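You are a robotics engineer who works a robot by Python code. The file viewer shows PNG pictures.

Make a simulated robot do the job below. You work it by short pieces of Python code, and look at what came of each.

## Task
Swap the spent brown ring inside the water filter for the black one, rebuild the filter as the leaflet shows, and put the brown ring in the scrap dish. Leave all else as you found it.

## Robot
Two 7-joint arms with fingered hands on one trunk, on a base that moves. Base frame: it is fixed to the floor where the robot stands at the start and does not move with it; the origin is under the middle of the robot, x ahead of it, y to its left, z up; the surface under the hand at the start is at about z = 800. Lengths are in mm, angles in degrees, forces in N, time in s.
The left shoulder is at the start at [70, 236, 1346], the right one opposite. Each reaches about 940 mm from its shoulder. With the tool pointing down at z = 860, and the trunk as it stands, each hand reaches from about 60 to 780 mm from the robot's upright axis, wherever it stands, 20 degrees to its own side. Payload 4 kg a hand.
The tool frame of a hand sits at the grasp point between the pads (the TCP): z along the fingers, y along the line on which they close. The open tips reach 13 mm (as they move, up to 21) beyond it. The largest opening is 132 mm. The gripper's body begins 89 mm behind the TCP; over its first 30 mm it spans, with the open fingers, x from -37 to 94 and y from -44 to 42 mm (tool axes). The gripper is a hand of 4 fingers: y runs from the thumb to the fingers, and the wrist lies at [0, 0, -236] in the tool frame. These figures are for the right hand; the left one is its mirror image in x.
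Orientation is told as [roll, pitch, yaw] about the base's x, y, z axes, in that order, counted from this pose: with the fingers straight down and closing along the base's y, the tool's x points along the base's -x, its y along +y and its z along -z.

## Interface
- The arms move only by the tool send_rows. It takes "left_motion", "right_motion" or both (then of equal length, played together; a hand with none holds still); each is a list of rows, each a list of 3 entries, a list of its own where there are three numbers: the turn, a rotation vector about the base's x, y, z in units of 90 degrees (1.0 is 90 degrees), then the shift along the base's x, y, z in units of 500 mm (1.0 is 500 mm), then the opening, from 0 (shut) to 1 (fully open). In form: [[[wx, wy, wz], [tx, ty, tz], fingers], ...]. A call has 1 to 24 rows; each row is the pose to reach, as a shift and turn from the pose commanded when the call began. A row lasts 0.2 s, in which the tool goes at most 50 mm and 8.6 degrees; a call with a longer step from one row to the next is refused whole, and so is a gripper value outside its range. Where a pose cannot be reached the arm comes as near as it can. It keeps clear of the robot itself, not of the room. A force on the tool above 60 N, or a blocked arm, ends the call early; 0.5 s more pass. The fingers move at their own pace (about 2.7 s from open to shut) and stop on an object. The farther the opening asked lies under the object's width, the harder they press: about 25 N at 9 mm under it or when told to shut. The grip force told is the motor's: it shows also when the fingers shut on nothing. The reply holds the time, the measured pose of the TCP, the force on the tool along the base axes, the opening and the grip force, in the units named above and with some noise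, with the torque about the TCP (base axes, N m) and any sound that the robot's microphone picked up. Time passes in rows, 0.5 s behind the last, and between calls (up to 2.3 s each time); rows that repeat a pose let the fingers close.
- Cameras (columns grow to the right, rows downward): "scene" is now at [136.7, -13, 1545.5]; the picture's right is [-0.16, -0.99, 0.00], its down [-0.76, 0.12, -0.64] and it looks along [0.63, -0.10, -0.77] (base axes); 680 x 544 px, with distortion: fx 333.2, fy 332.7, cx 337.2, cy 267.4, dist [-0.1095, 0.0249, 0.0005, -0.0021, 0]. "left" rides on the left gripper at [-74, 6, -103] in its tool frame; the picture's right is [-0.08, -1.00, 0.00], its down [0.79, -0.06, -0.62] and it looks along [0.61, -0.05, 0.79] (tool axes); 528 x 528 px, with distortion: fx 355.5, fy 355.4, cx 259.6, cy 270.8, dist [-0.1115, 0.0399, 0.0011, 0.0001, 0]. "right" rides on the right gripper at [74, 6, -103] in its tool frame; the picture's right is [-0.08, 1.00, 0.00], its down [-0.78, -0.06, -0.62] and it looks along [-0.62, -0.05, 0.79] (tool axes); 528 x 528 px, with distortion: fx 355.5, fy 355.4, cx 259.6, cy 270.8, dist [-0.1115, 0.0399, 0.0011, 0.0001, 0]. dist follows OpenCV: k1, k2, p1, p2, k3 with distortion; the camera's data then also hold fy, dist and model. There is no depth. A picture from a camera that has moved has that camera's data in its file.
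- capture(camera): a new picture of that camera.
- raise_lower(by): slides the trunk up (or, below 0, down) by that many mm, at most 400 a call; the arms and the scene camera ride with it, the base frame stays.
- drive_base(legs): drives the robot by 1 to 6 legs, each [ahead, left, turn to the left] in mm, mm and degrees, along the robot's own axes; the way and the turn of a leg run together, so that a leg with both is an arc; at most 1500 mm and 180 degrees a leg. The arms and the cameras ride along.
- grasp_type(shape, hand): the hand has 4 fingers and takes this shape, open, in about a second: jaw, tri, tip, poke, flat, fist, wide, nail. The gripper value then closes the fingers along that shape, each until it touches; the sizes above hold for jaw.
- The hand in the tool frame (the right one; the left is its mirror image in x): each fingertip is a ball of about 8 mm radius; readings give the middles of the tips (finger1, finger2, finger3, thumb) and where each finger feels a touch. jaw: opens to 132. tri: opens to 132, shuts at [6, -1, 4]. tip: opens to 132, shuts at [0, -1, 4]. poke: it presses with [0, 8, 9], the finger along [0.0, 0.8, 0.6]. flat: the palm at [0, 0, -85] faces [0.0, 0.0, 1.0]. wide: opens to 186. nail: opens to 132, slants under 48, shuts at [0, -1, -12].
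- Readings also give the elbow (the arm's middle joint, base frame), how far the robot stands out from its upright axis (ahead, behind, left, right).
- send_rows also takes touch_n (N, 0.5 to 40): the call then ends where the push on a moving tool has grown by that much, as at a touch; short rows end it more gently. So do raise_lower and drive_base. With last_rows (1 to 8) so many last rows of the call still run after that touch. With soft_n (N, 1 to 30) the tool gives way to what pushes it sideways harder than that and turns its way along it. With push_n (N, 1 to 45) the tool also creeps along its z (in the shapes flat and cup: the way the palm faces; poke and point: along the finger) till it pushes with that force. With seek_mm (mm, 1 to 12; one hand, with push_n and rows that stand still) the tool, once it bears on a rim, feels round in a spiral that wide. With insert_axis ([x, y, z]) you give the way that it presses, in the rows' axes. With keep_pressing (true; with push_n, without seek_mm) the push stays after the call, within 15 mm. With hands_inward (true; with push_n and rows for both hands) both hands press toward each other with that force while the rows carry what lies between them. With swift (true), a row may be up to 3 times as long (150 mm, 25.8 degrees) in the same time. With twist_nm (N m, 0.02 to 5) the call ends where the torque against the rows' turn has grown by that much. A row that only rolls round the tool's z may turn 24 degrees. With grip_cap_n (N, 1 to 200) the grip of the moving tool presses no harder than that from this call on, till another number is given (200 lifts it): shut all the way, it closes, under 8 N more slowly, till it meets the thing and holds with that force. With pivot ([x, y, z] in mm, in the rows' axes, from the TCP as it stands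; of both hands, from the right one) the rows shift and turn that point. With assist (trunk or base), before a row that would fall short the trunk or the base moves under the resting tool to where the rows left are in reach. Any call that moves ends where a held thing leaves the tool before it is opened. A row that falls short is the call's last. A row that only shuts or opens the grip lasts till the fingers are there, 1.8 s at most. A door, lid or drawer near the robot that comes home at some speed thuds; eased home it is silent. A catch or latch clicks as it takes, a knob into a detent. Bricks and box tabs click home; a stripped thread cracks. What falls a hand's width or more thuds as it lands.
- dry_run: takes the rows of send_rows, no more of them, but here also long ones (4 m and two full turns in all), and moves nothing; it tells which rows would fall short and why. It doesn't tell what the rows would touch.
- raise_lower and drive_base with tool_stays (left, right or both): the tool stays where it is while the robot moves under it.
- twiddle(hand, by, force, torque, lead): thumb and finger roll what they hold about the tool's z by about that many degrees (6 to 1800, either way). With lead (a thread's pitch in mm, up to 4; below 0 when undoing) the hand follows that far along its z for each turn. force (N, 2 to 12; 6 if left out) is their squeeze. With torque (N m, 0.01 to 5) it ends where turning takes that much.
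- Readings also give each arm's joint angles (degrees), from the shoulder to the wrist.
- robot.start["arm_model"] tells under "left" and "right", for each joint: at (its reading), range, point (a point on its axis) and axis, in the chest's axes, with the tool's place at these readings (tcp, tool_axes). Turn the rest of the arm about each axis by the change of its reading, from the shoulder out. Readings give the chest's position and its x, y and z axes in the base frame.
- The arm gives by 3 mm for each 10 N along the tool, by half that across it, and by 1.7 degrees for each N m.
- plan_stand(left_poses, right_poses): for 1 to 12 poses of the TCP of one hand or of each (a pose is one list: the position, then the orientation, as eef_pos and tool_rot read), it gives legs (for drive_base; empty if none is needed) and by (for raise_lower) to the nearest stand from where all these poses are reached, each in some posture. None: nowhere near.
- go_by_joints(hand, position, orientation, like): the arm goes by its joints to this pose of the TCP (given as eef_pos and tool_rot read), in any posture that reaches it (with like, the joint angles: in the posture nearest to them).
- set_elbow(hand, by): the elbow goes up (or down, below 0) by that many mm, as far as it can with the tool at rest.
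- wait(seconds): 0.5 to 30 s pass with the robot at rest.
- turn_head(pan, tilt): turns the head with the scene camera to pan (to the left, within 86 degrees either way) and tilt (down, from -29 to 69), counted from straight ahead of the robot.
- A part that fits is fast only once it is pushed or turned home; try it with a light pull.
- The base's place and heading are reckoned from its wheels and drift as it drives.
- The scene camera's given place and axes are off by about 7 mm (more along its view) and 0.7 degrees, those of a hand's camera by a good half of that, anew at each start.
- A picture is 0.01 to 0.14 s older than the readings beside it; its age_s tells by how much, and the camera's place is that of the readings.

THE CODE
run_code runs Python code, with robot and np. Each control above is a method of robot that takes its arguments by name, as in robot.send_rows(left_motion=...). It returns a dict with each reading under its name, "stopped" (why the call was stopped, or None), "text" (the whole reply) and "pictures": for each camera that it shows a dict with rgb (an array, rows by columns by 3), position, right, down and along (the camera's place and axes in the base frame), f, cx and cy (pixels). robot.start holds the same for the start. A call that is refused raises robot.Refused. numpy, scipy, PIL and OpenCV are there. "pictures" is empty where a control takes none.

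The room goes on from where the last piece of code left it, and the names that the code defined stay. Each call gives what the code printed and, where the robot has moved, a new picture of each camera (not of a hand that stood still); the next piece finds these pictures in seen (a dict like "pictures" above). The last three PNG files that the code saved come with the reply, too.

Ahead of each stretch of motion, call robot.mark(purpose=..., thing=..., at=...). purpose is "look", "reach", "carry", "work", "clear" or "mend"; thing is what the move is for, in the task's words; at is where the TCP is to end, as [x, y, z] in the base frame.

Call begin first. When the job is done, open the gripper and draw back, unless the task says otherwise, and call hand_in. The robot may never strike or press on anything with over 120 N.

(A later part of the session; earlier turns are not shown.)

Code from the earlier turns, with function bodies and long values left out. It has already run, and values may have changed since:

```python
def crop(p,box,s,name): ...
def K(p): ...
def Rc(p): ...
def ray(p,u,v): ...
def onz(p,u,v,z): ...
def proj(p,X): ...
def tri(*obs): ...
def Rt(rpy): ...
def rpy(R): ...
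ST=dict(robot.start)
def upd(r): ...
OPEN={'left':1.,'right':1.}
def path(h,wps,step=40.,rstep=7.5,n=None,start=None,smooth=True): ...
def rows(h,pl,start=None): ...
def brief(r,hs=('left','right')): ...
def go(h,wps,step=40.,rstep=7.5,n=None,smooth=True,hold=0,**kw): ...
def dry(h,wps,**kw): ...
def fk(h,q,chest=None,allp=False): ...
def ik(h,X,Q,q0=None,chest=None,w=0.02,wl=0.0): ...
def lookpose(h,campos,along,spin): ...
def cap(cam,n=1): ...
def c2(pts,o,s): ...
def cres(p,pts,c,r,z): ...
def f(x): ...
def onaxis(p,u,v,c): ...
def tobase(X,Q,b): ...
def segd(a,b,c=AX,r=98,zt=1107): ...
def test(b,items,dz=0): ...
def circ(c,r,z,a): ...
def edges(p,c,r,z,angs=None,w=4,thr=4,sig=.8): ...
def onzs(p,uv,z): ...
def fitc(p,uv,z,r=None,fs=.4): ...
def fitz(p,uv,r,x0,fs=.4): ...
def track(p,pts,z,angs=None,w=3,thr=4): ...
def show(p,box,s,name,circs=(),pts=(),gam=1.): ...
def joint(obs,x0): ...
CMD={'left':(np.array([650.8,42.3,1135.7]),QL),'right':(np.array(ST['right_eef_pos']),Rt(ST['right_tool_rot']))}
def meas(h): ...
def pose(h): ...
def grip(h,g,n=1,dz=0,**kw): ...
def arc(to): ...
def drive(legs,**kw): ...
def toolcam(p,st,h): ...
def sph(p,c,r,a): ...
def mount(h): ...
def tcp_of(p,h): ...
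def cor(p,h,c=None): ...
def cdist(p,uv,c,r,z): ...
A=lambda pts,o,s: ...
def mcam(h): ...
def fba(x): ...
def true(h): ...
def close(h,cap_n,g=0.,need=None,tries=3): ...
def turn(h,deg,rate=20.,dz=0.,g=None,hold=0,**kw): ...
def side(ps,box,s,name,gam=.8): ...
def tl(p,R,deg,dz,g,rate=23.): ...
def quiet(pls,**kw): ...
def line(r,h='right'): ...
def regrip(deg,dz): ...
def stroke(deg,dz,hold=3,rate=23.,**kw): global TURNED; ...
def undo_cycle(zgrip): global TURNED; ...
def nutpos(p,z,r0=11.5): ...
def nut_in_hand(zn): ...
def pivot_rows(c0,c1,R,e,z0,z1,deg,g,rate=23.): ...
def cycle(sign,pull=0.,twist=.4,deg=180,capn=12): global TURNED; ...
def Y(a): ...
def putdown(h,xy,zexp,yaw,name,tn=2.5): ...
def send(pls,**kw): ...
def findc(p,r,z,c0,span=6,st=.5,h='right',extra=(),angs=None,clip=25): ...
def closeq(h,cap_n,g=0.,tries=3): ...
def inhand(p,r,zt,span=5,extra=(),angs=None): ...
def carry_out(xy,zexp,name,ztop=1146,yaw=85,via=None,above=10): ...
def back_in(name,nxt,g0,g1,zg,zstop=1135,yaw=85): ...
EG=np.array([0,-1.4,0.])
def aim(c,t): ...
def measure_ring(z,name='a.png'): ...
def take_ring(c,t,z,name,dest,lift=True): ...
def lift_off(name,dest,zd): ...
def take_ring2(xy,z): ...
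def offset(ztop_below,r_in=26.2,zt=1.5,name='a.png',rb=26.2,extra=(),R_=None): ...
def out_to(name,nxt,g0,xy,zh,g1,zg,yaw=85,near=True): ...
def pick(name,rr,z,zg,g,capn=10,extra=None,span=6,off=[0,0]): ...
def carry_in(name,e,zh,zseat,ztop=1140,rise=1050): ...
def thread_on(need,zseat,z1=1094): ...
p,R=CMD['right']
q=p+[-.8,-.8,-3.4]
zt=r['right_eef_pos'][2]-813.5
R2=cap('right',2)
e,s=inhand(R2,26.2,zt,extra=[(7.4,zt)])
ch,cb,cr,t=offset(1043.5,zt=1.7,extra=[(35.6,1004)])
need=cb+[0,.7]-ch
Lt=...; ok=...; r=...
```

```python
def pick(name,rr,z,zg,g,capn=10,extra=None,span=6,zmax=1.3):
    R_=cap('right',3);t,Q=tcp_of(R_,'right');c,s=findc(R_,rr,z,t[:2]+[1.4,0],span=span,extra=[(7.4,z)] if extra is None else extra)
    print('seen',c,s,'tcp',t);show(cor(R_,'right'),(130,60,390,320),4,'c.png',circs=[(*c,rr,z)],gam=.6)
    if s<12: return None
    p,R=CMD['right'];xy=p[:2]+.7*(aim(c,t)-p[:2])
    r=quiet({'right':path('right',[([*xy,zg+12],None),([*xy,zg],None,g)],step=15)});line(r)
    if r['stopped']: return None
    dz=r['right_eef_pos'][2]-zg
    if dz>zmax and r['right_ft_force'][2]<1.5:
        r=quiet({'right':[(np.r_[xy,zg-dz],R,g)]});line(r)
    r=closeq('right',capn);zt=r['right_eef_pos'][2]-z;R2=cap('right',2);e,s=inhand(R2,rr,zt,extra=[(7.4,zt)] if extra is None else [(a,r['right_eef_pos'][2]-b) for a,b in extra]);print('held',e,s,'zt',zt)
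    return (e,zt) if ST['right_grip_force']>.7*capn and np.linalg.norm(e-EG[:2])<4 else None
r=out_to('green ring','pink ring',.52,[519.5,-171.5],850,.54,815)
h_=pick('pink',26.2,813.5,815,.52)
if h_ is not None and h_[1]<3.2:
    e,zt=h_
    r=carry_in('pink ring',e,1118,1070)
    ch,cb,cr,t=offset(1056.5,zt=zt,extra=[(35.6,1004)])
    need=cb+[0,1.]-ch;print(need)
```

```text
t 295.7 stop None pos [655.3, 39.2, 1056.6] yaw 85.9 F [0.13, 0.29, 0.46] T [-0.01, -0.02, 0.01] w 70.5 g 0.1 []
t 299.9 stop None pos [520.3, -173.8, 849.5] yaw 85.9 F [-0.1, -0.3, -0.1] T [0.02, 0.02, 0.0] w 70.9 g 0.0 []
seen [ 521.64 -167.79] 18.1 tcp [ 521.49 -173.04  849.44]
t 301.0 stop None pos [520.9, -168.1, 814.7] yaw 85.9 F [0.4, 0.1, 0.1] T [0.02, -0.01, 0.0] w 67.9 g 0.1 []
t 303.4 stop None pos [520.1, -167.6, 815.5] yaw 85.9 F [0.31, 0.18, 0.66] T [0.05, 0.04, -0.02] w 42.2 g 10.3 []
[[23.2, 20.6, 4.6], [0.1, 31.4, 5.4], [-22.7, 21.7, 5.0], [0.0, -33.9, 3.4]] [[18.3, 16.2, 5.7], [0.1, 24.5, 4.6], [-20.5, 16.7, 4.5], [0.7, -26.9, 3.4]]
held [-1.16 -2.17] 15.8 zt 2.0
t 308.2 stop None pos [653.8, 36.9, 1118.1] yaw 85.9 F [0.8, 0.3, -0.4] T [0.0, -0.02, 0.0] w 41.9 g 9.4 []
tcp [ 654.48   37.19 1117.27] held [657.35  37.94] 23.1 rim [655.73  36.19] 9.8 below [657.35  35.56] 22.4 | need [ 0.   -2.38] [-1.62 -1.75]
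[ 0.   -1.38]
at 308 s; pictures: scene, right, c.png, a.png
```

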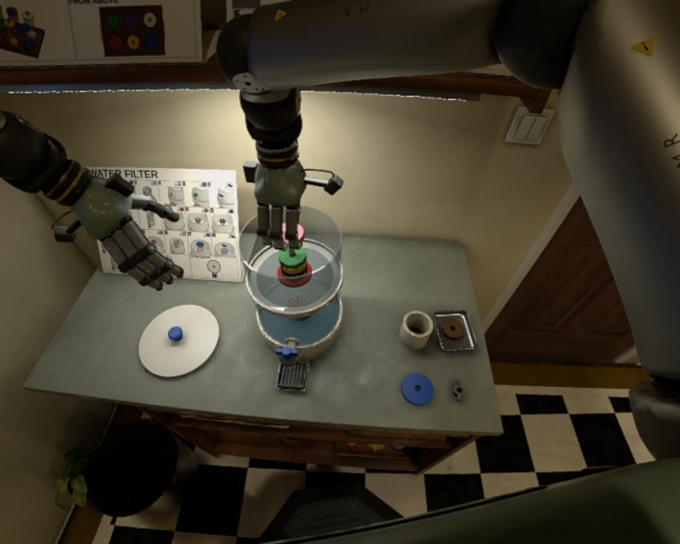

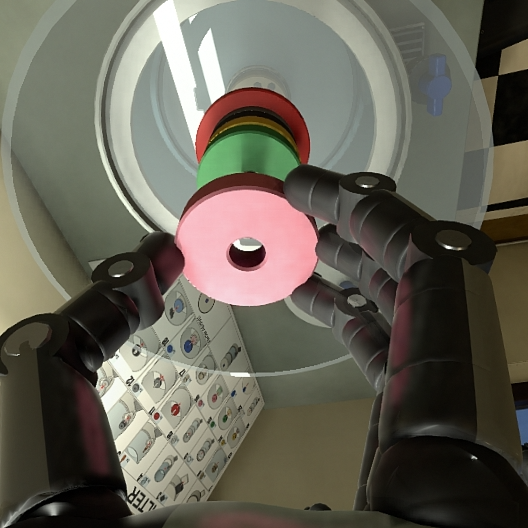

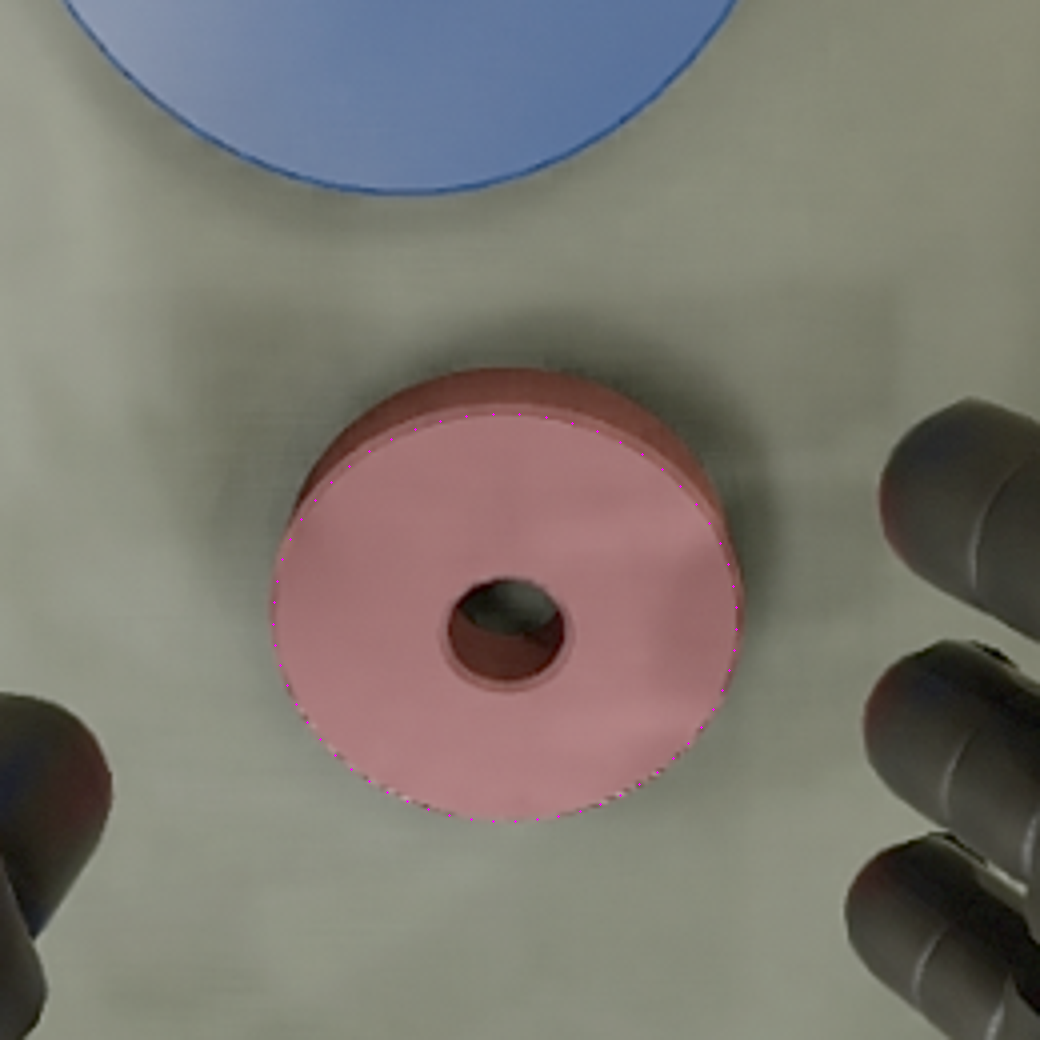

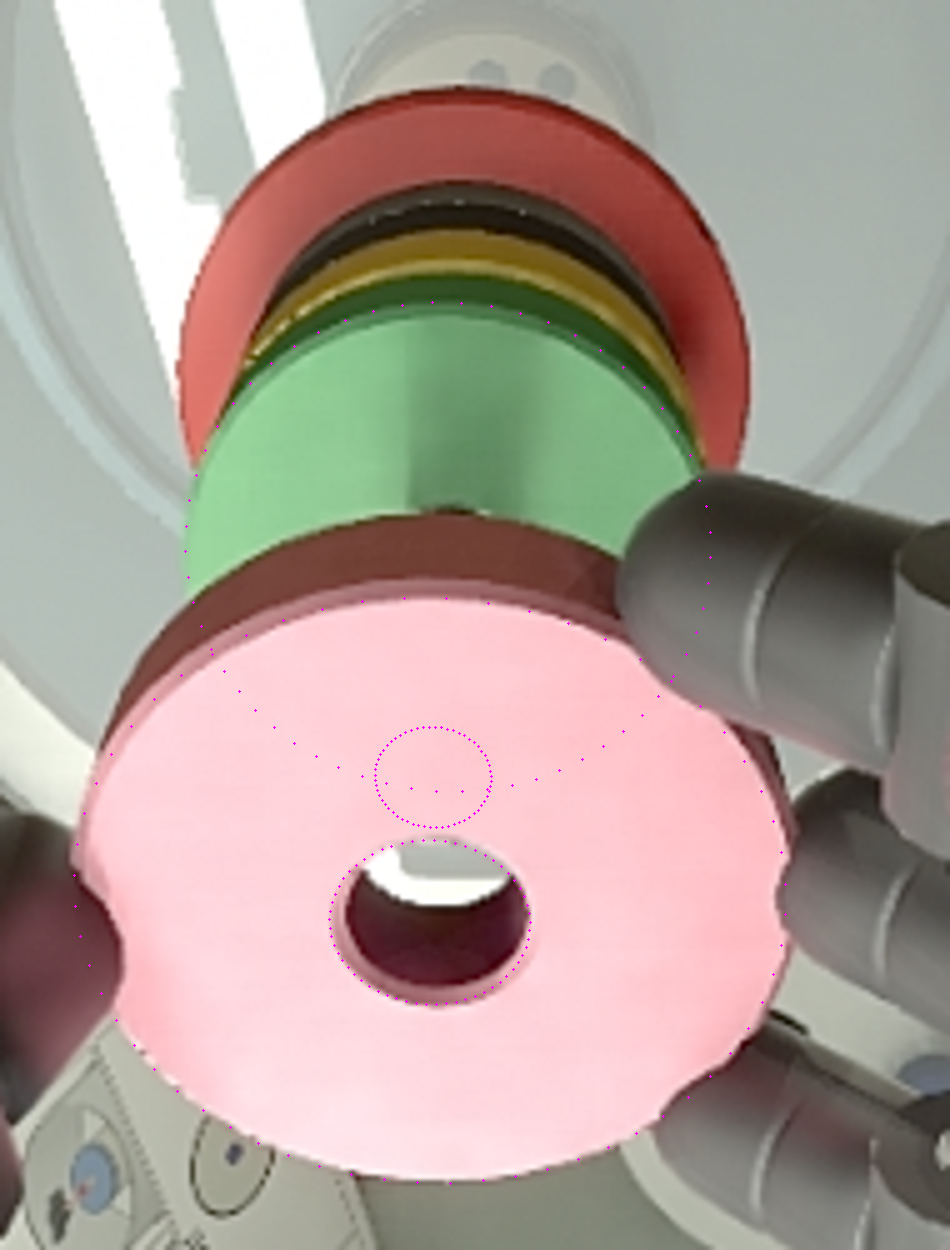

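```python
r,ok=thread_on(np.array([0.1,-.4]),1070.5)
print(ok)
if ok:
    r=out_to('pink ring','sleeve',.52,[651,-240],905,.64,857,near=False)
    Lu=cap('left',5);show(Lu,(200,165,330,320),7,'b.png',gam=.7)
    R_=cap('right',3);t,Q=tcp_of(R_,'right');c,s=findc(R_,34.4,866.6,t[:2]+[1.4,0],span=7,extra=[(28.2,866.6)]);print(c,s,t)
    show(cor(R_,'right'),(130,60,390,320),4,'a.png',circs=[(*c,34.4,866.6),(*c,28.2,866.6),(*c,35,801.3)],gam=.6)
```

```text
t 310.3 stop None pos [654.1, 36.8, 1094.6] yaw 85.9 F [0.1, -0.3, -0.9] T [0.01, 0.0, 0.0] w 41.4 g 9.5 []
t 312.2 stop stopped in row 6 (right hand): the force on the tool changed by as much as was asked; the commanded pose now lies on the row's line, as far along as the tool got pos [654.0, 37.0, 1071.6] yaw 85.9 F [0.4, -0.2, 0.4] T [0.01, -0.05, -0.03] w 40.8 g 10.2 []
[ 654.53   35.84 1071.63]
True
t 313.8 stop None pos [653.6, 36.5, 1071.6] yaw 85.9 F [-0.03, 0.19, 0.24] T [-0.02, 0.0, -0.03] w 70.2 g 0.0 []
t 317.5 stop None pos [651.9, -238.4, 905.8] yaw 85.9 F [0.4, 0.0, 0.5] T [0.0, -0.02, 0.0] w 82.9 g 0.2 []
[ 652.33 -242.37] 22.6 [ 653.31 -239.37  904.81]
at 318 s; pictures: scene, right, b.png, a.png
```

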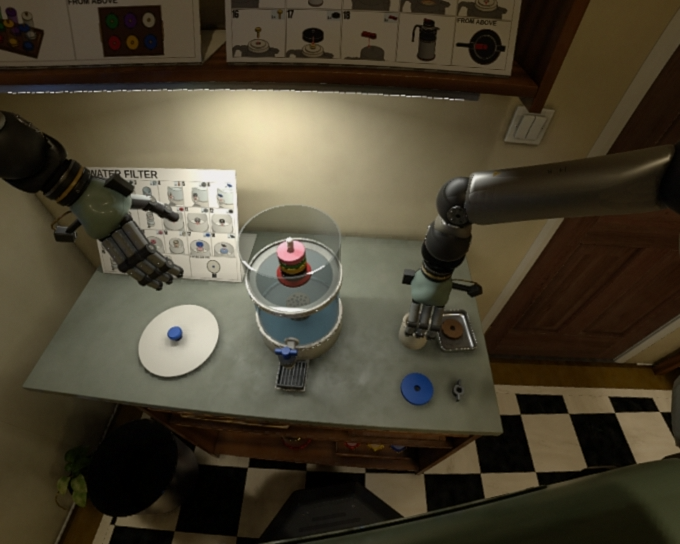

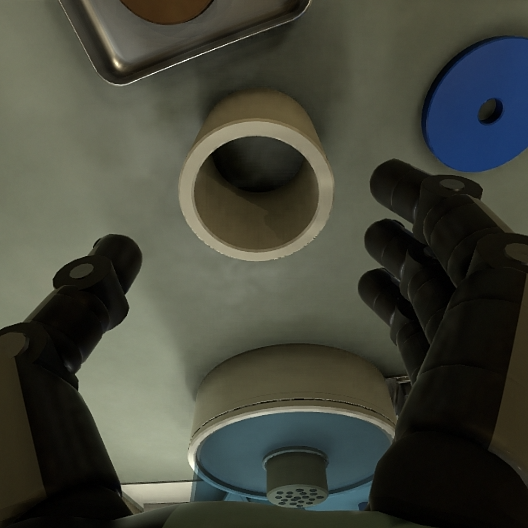

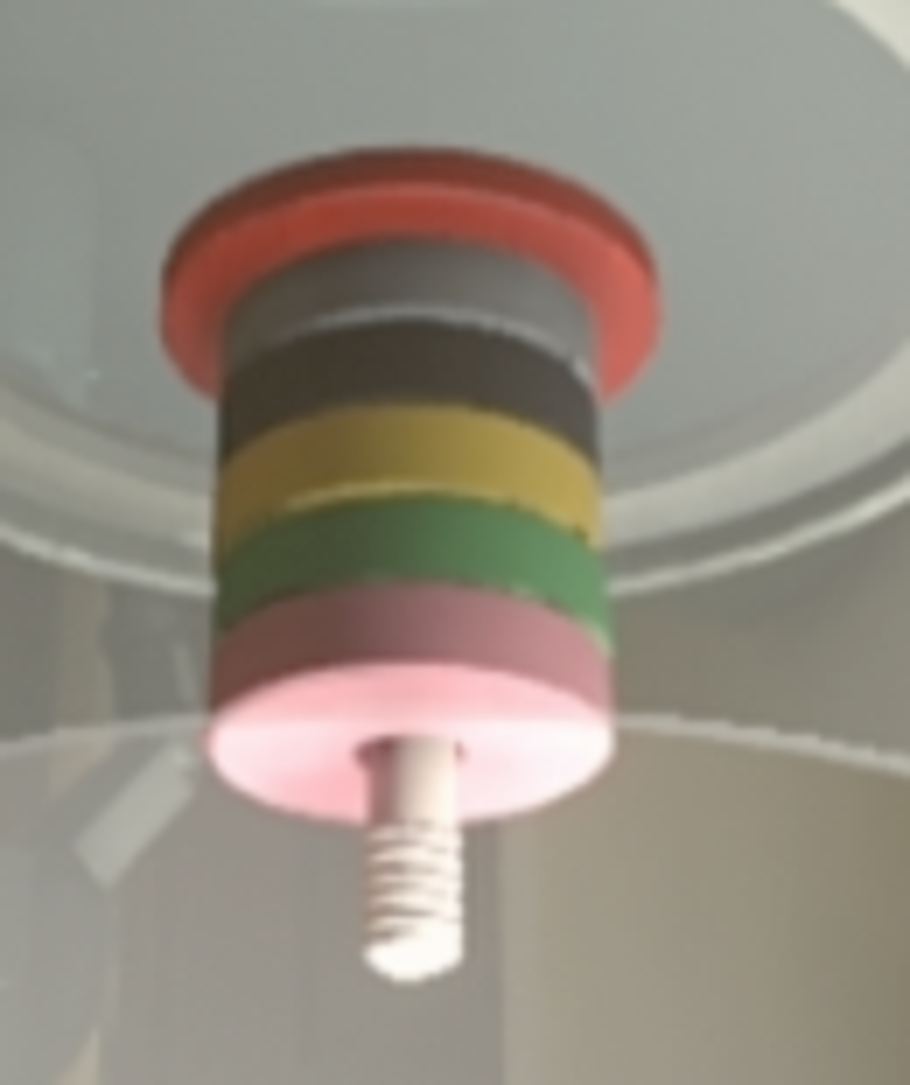

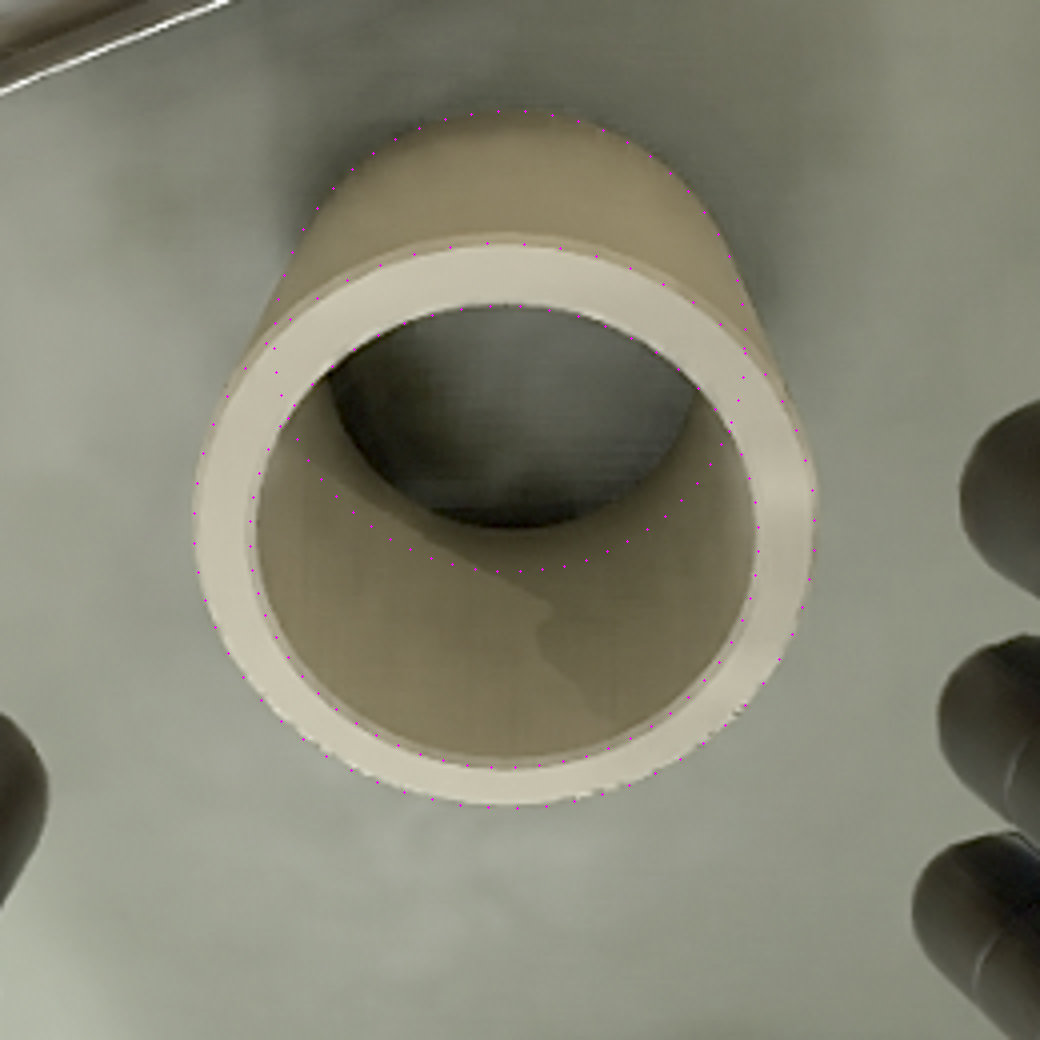

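```python
p,R=CMD['right'];xy=p[:2]+.7*(aim(c,t)-p[:2])
r=quiet({'right':path('right',[([*xy,885],None),([*xy,856],None,.63)],step=15)});line(r)
r=closeq('right',12);zs=r['right_eef_pos'][2];R2=cap('right',2);e,s=inhand(R2,34.2,zs-866.6,extra=[(28.7,zs-866.6)]);print(e,s,zs)
if ST['right_grip_force']>8 and np.linalg.norm(e-EG[:2])<3.5:
    HB=zs-800.6
    r=carry_in('sleeve',e,1070+HB+8,1004.5+HB,ztop=1101+HB+28,rise=1030)
    Rs=cap('right',3);Lv=cap('left',4)
    t,Q=tcp_of(Rs,'right');zt=zs-866.6
    ch,s1=findc(Rs,34.2,t[2]-zt,t[:2],span=5,extra=[(28.7,t[2]-zt)])
    chb,s2=findc(Rs,35,t[2]-HB+.8,t[:2],span=5,angs=np.arange(190,345,4))
    cb,s3=findc(Rs,35.6,1004,t[:2],span=6,angs=np.arange(190,345,4))
    print(t,'top',ch,s1,'bottom',chb,s2,'red',cb,s3)
    show(cor(Rs,'right'),(140,50,370,350),4.5,'a.png',circs=[(*ch,34.2,t[2]-zt),(*chb,35,t[2]-HB+.8),(*cb,35.6,1004)],gam=.7)
    show(Lv,(190,165,340,400),5,'b.png',gam=.8)
```

```text
t 318.8 stop None pos [649.4, -240.2, 855.5] yaw 85.9 F [-0.8, 0.2, 0.2] T [-0.01, -0.02, 0.0] w 84.1 g 0.1 []
t 320.7 stop None pos [649.7, -240.4, 855.7] yaw 85.9 F [-0.02, -0.06, 0.0] T [-0.01, 0.05, 0.01] w 59.6 g 12.3 []
[[23.0, 33.9, 5.0], [0.3, 41.3, 4.5], [-23.5, 32.7, 4.9], [-0.1, -41.7, 4.2]] [[18.8, 28.7, 5.8], [-0.7, 35.0, 4.4], [-19.0, 28.3, 4.7], [0.8, -34.7, 4.1]]
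[-0.58 -1.09] 16.9 855.7
t 326.3 stop None pos [654.9, 36.4, 1131.1] yaw 85.9 F [-0.3, 0.2, -1.7] T [0.04, 0.01, -0.01] w 58.7 g 11.7 []
[ 654.36   35.51 1129.48] top [655.98  35.64] 20.2 bottom [656.11  35.01] 21.8 red [655.86  33.89] 25.0
at 326 s; pictures: scene, right, a.png, b.png
```

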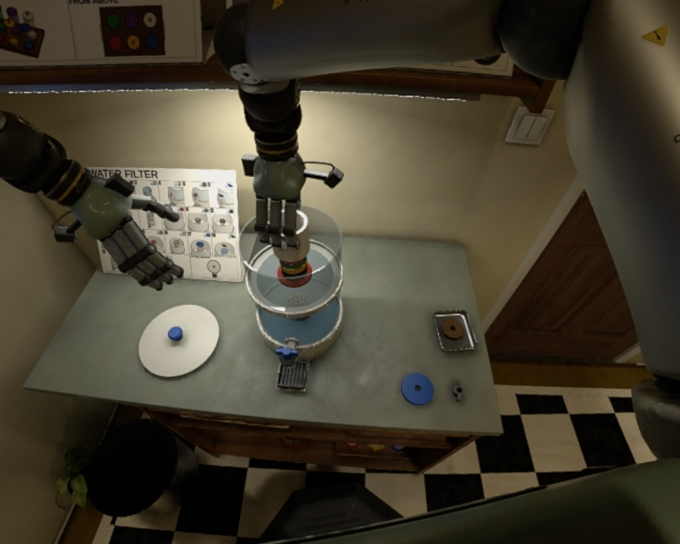

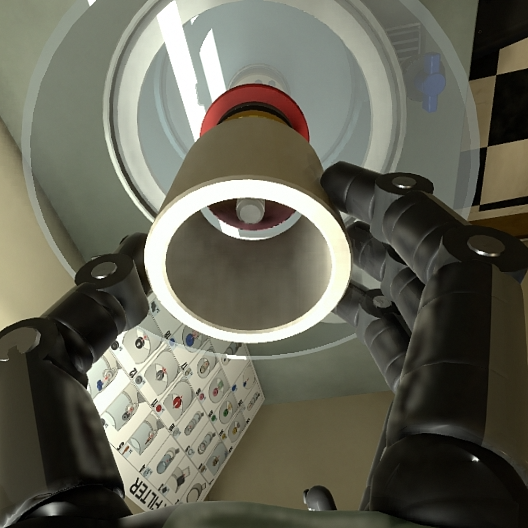

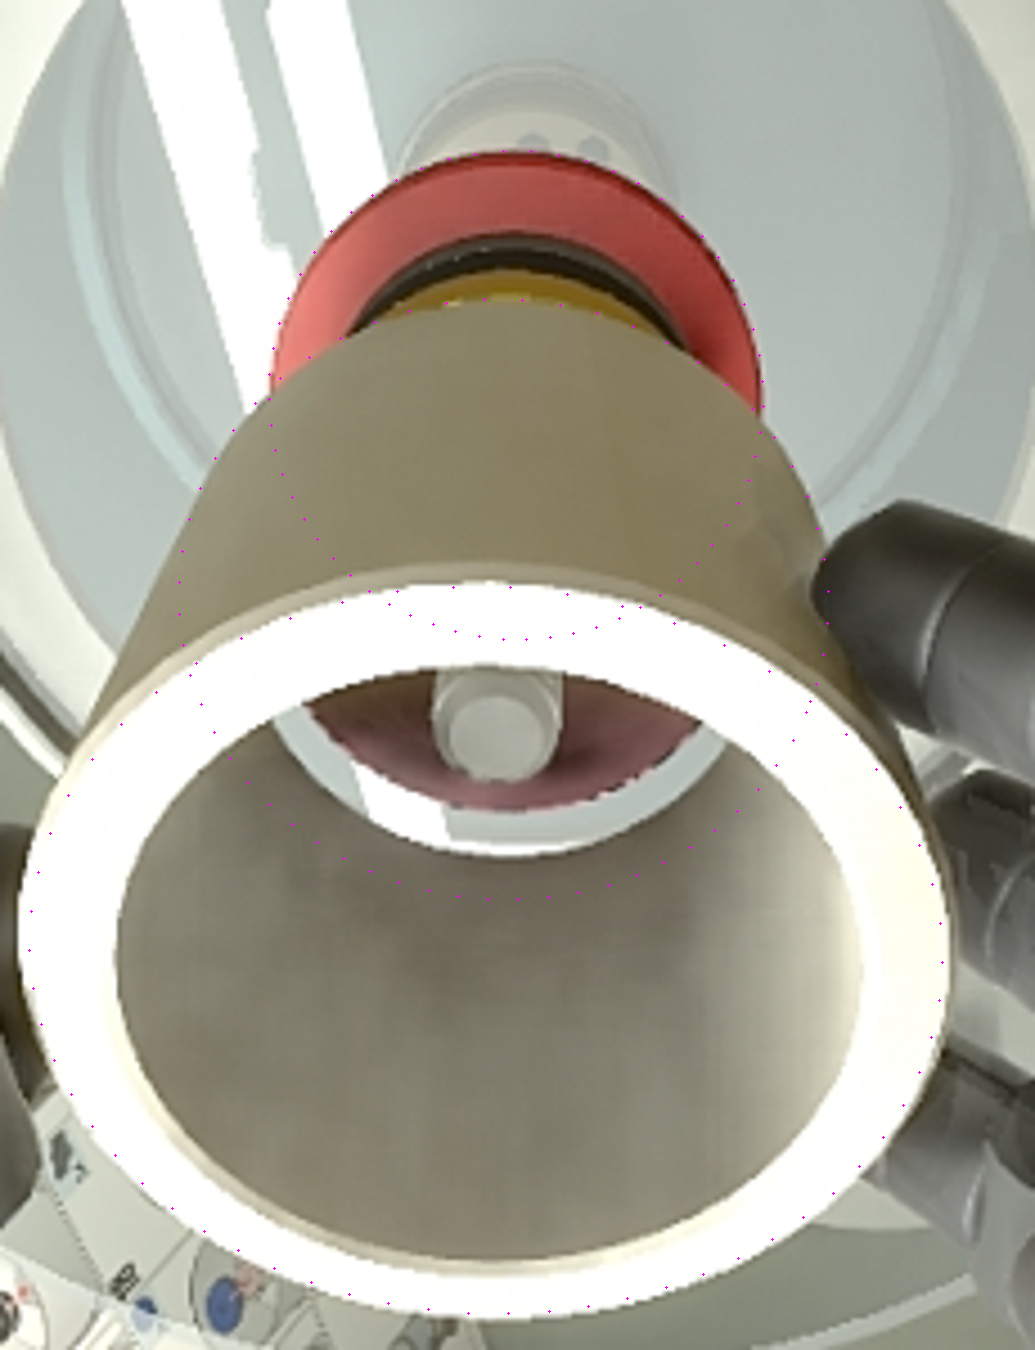

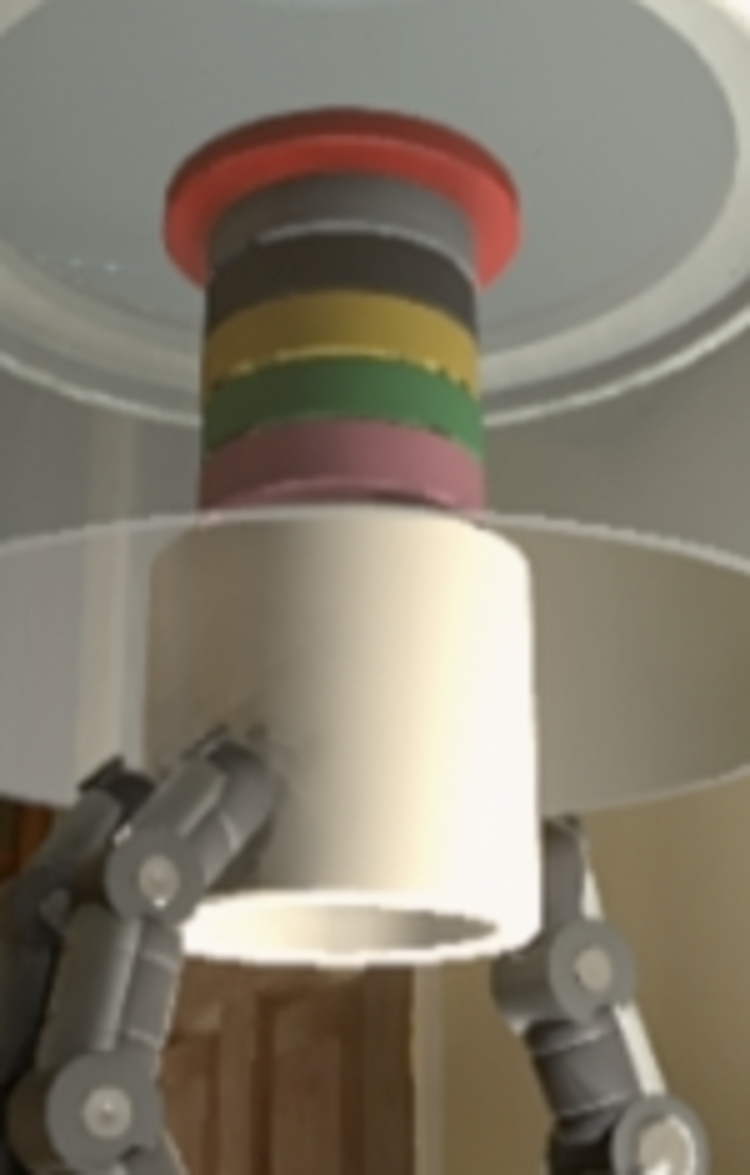

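```python
p,R=CMD['right'];xy=p[:2]+[-.1,0]
r=quiet({'right':path('right',[([*xy,1116],None)],step=3,smooth=False)+path('right',[([*xy,1053],None)],step=4.5,smooth=False,start=(np.r_[xy,1116],R))},touch_n=4.5);line(r);print(CMD['right'][0])
Lw=cap('left',4);show(Lw,(180,165,340,340),6,'b.png',gam=.8)
```

```text
t 330.9 stop stopped in row 20 (right hand): the force on the tool changed by as much as was asked; the commanded pose now lies on the row's line, as far along as the tool got pos [656.0, 38.1, 1058.2] yaw 85.9 F [0.3, 0.3, -0.6] T [-0.01, 0.04, 0.01] w 58.6 g 12.0 []
[ 655.47   36.72 1058.17]
at 331 s; pictures: scene, right, b.png
```

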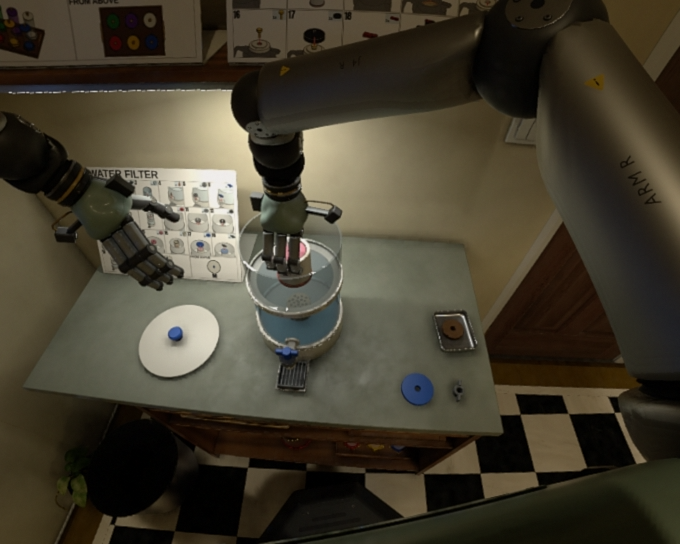

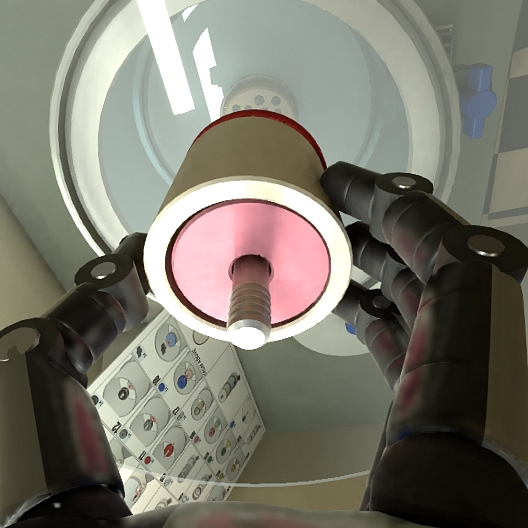

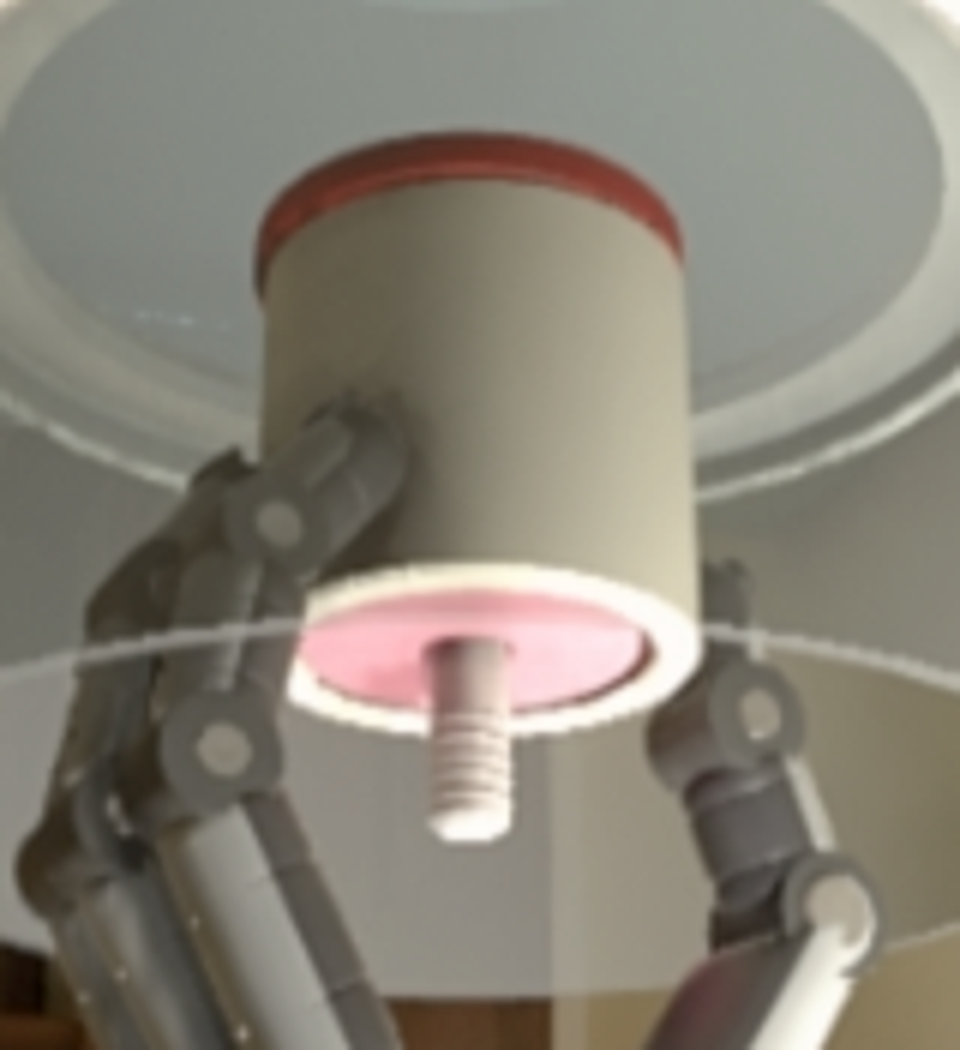

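```python
r=out_to('sleeve','blue disc',.63,[520,-249.5],850,.68,814,near=False)
R_=cap('right',3);t,Q=tcp_of(R_,'right');c,s=findc(R_,35.3,808.6,t[:2]+[1.4,0],span=8,extra=[(7.4,808.6)]);print(c,s,t)
show(cor(R_,'right'),(130,60,390,320),4,'a.png',circs=[(*c,35.3,808.6),(*c,7.4,808.6)],gam=.6)
if s>11:
    p,R=CMD['right'];xy=p[:2]+.7*(aim(c,t)-p[:2])
    r=quiet({'right':path('right',[([*xy,822],None,.64)],step=12)});line(r)
    r=quiet({'right':path('right',[([*xy,809],None)],step=2.,smooth=False)},touch_n=3);line(r)
    p,R=CMD['right'];CMD_z=p[2]
    r=quiet({'right':[(p+[0,0,-1.2],R,OPEN['right'])]});line(r)
    r=closeq('right',10)
    R2=cap('right',2);zt=r['right_eef_pos'][2]-808.6;e,s=inhand(R2,35.3,zt,extra=[(7.4,zt)]);print(e,s,zt)
```

```text
t 332.5 stop None pos [654.8, 36.8, 1058.1] yaw 85.9 F [0.05, 0.02, -0.46] T [0.01, -0.02, -0.02] w 83.4 g 0.0 []
t 336.6 stop None pos [520.3, -250.0, 849.5] yaw 85.9 F [0.2, 1.2, 0.9] T [0.01, -0.02, -0.01] w 88.7 g 0.0 []
[ 518.21 -250.51] 22.0 [ 520.81 -250.89  849.31]
t 337.9 stop None pos [514.8, -249.1, 822.1] yaw 86.0 F [0.1, 0.0, 0.3] T [-0.01, 0.04, 0.0] w 84.0 g 0.1 []
t 339.7 stop stopped in row 7 (right hand): the force on the tool changed by as much as was asked; the commanded pose now lies on the row's line, as far along as the tool got pos [517.7, -248.7, 814.7] yaw 85.9 F [0.7, 0.9, 0.8] T [-0.03, -0.01, -0.02] w 83.5 g 0.1 []
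t 340.2 stop None pos [518.2, -248.4, 814.3] yaw 86.0 F [1.6, -0.8, 5.3] T [0.01, 0.26, 0.07] w 83.6 g 0.1 []
t 342.8 stop None pos [517.0, -247.8, 814.8] yaw 86.0 F [-0.29, -0.3, 4.97] T [-0.02, 0.12, 0.01] w 59.4 g 10.1 []
[[23.6, 33.1, 5.2], [-0.2, 37.9, 4.8], [-23.4, 29.7, 5.2], [0.3, -43.0, 3.9]] [[21.4, 29.5, 8.8], [0.2, 33.2, 7.1], [-21.2, 25.7, 8.4], [0.3, -37.8, 6.1]]
[ 1.36 -3.73] 18.3 6.199999999999932
at 343 s; pictures: scene, right, a.png
```

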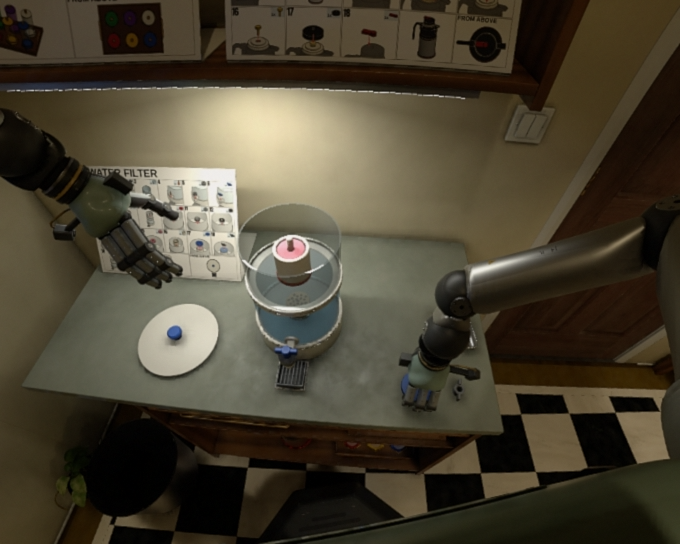

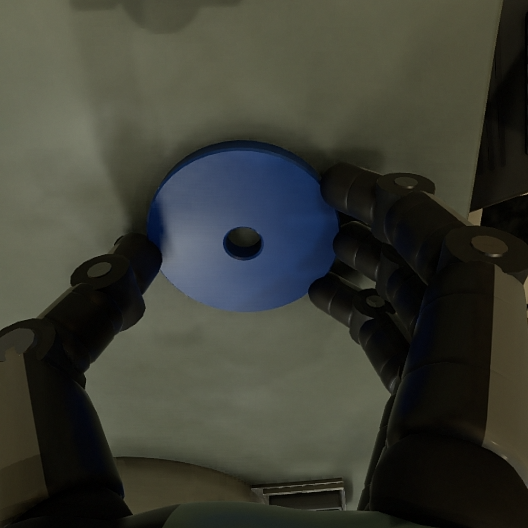

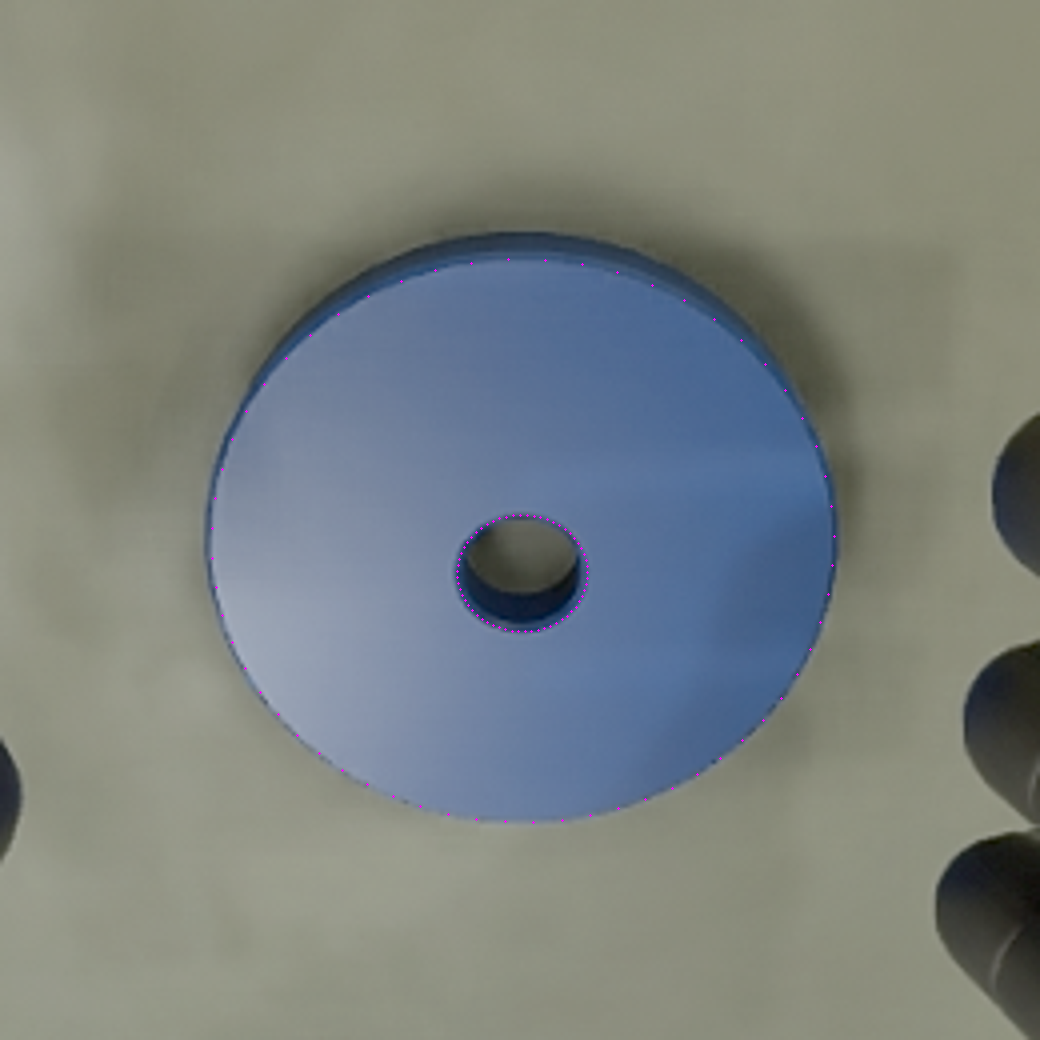

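```python
robot.mark(purpose='carry',thing='blue disc',at=[653,38,1085])
p,R=CMD['right']
r=quiet({'right':[(p+[0,0,z],R,0.) for z in (2,5,10,16,16,16)]});line(r);print(r['right_fingertips'],r.get('right_touch'))
R3=cap('right',3);print(inhand(R3,35.3,6.2,extra=[(7.4,6.2)]))
side([R2,R3],(130,120,370,330),3.3,'a.png',gam=.55)
```

```text
t 344.1 stop None pos [519.6, -246.8, 828.5] yaw 85.9 F [-0.16, 0.13, -0.36] T [0.01, -0.03, -0.02] w 59.0 g 10.6 []
[[23.6, 33.1, 5.2], [-0.2, 37.9, 4.8], [-23.4, 29.7, 5.2], [0.3, -43.0, 3.9]] [[19.2, 28.1, 5.8], [-1.4, 32.0, 5.6], [-19.5, 24.4, 5.4], [1.3, -37.4, 5.9]]
(array([ 1.6 , -3.87]), np.float64(19.5))
at 344 s; pictures: scene, right, a.png
```

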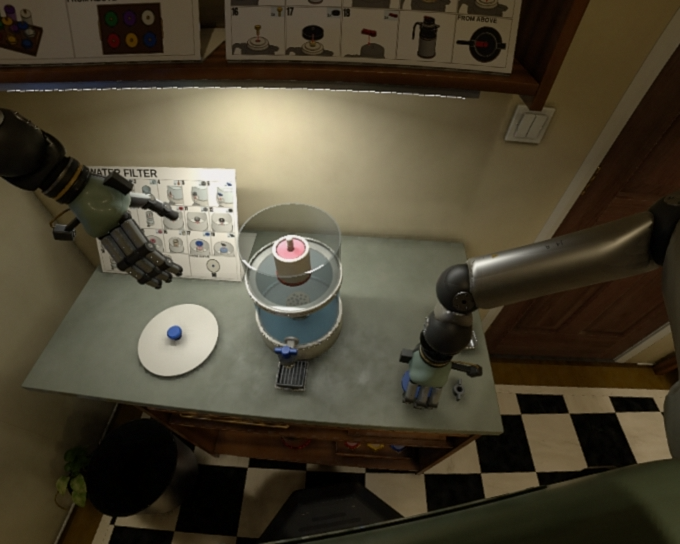

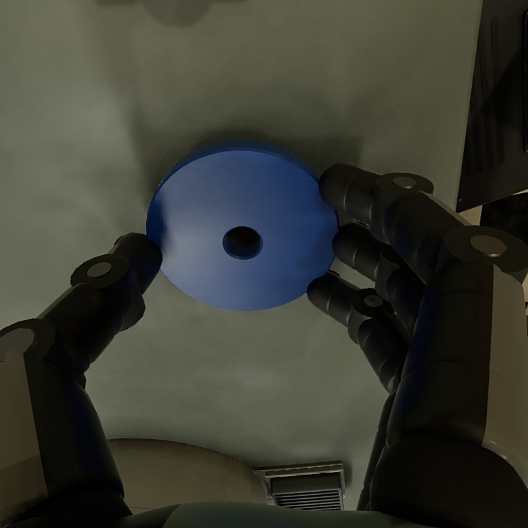

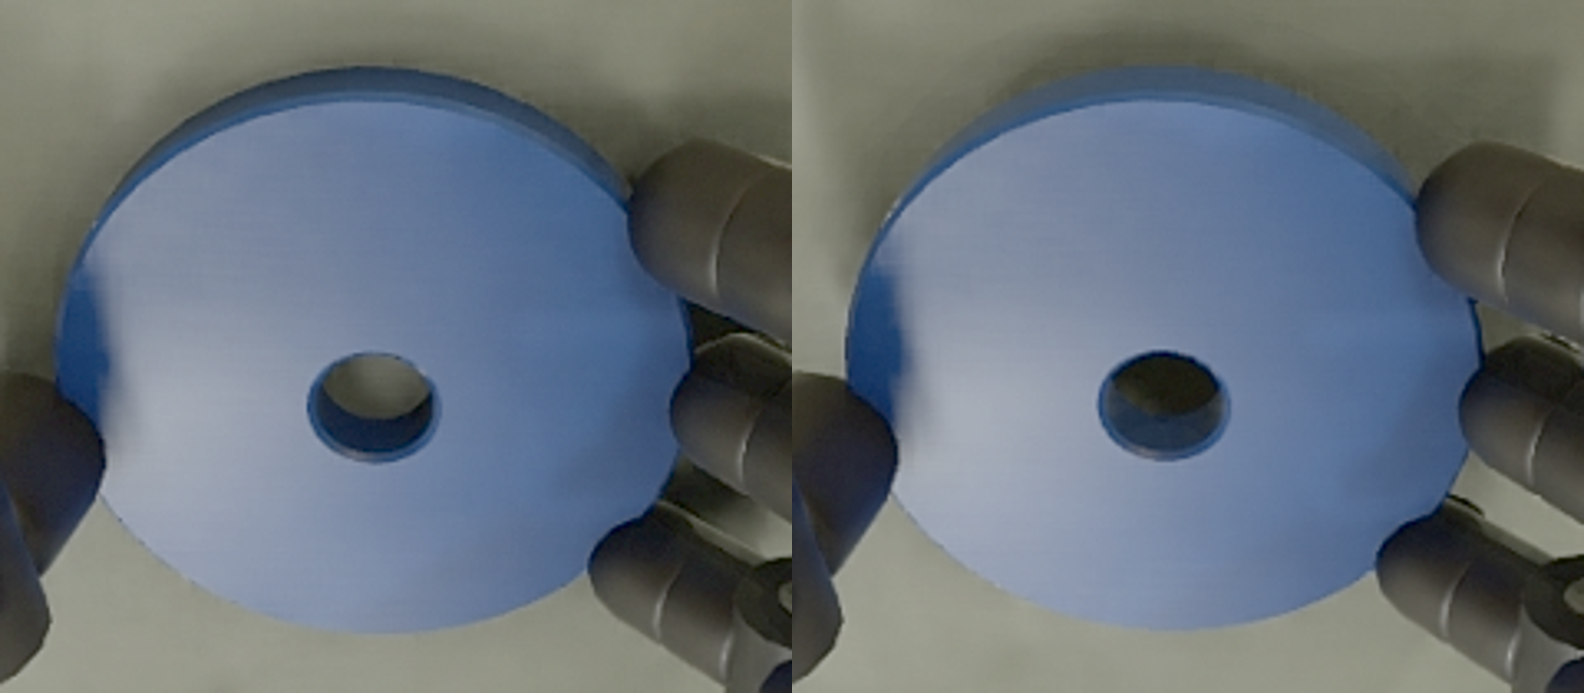

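```python
e=np.array([1.6,-3.87])
r=carry_in('blue disc',e,1118,1085,rise=960)
Rs=cap('right',3);t,Q=tcp_of(Rs,'right');zt=6.2
ch,s1=findc(Rs,35.3,t[2]-zt,t[:2]+[3,-1],span=5,extra=[(7.4,t[2]-zt)])
cb,s3=findc(Rs,35.6,1004,t[:2]+[3,-1],span=6,angs=np.arange(200,335,4),extra=[(34.2,1070.6),(28.7,1070.6)])
print(t,'held',ch,s1,'below',cb,s3,cb-ch)
show(cor(Rs,'right'),(135,60,360,330),4.5,'a.png',circs=[(*ch,35.3,t[2]-zt),(*ch,7.4,t[2]-zt),(*cb,35.6,1004),(*cb,34.2,1070.6),(*cb,4.7,1099)],gam=.8)
Lv=cap('left',4);show(Lv,(190,220,340,380),6,'b.png',gam=.8)
```

```text
t 346.4 stop stopped in row 10 (right hand): the held thing left the tool; the commanded pose is now the measured one pos [553.5, -175.3, 1066.2] yaw 85.9 F [-0.2, 1.1, 0.8] T [0.01, 0.0, -0.01] w 33.8 g 0.0 ['heard: thud']
[ 553.45 -173.22 1066.2 ] held [ 561.2  -168.97] 8.2 below [ 562.95 -168.35] 5.3 [1.75 0.62]
at 347 s; pictures: scene, right, a.png, b.png
```

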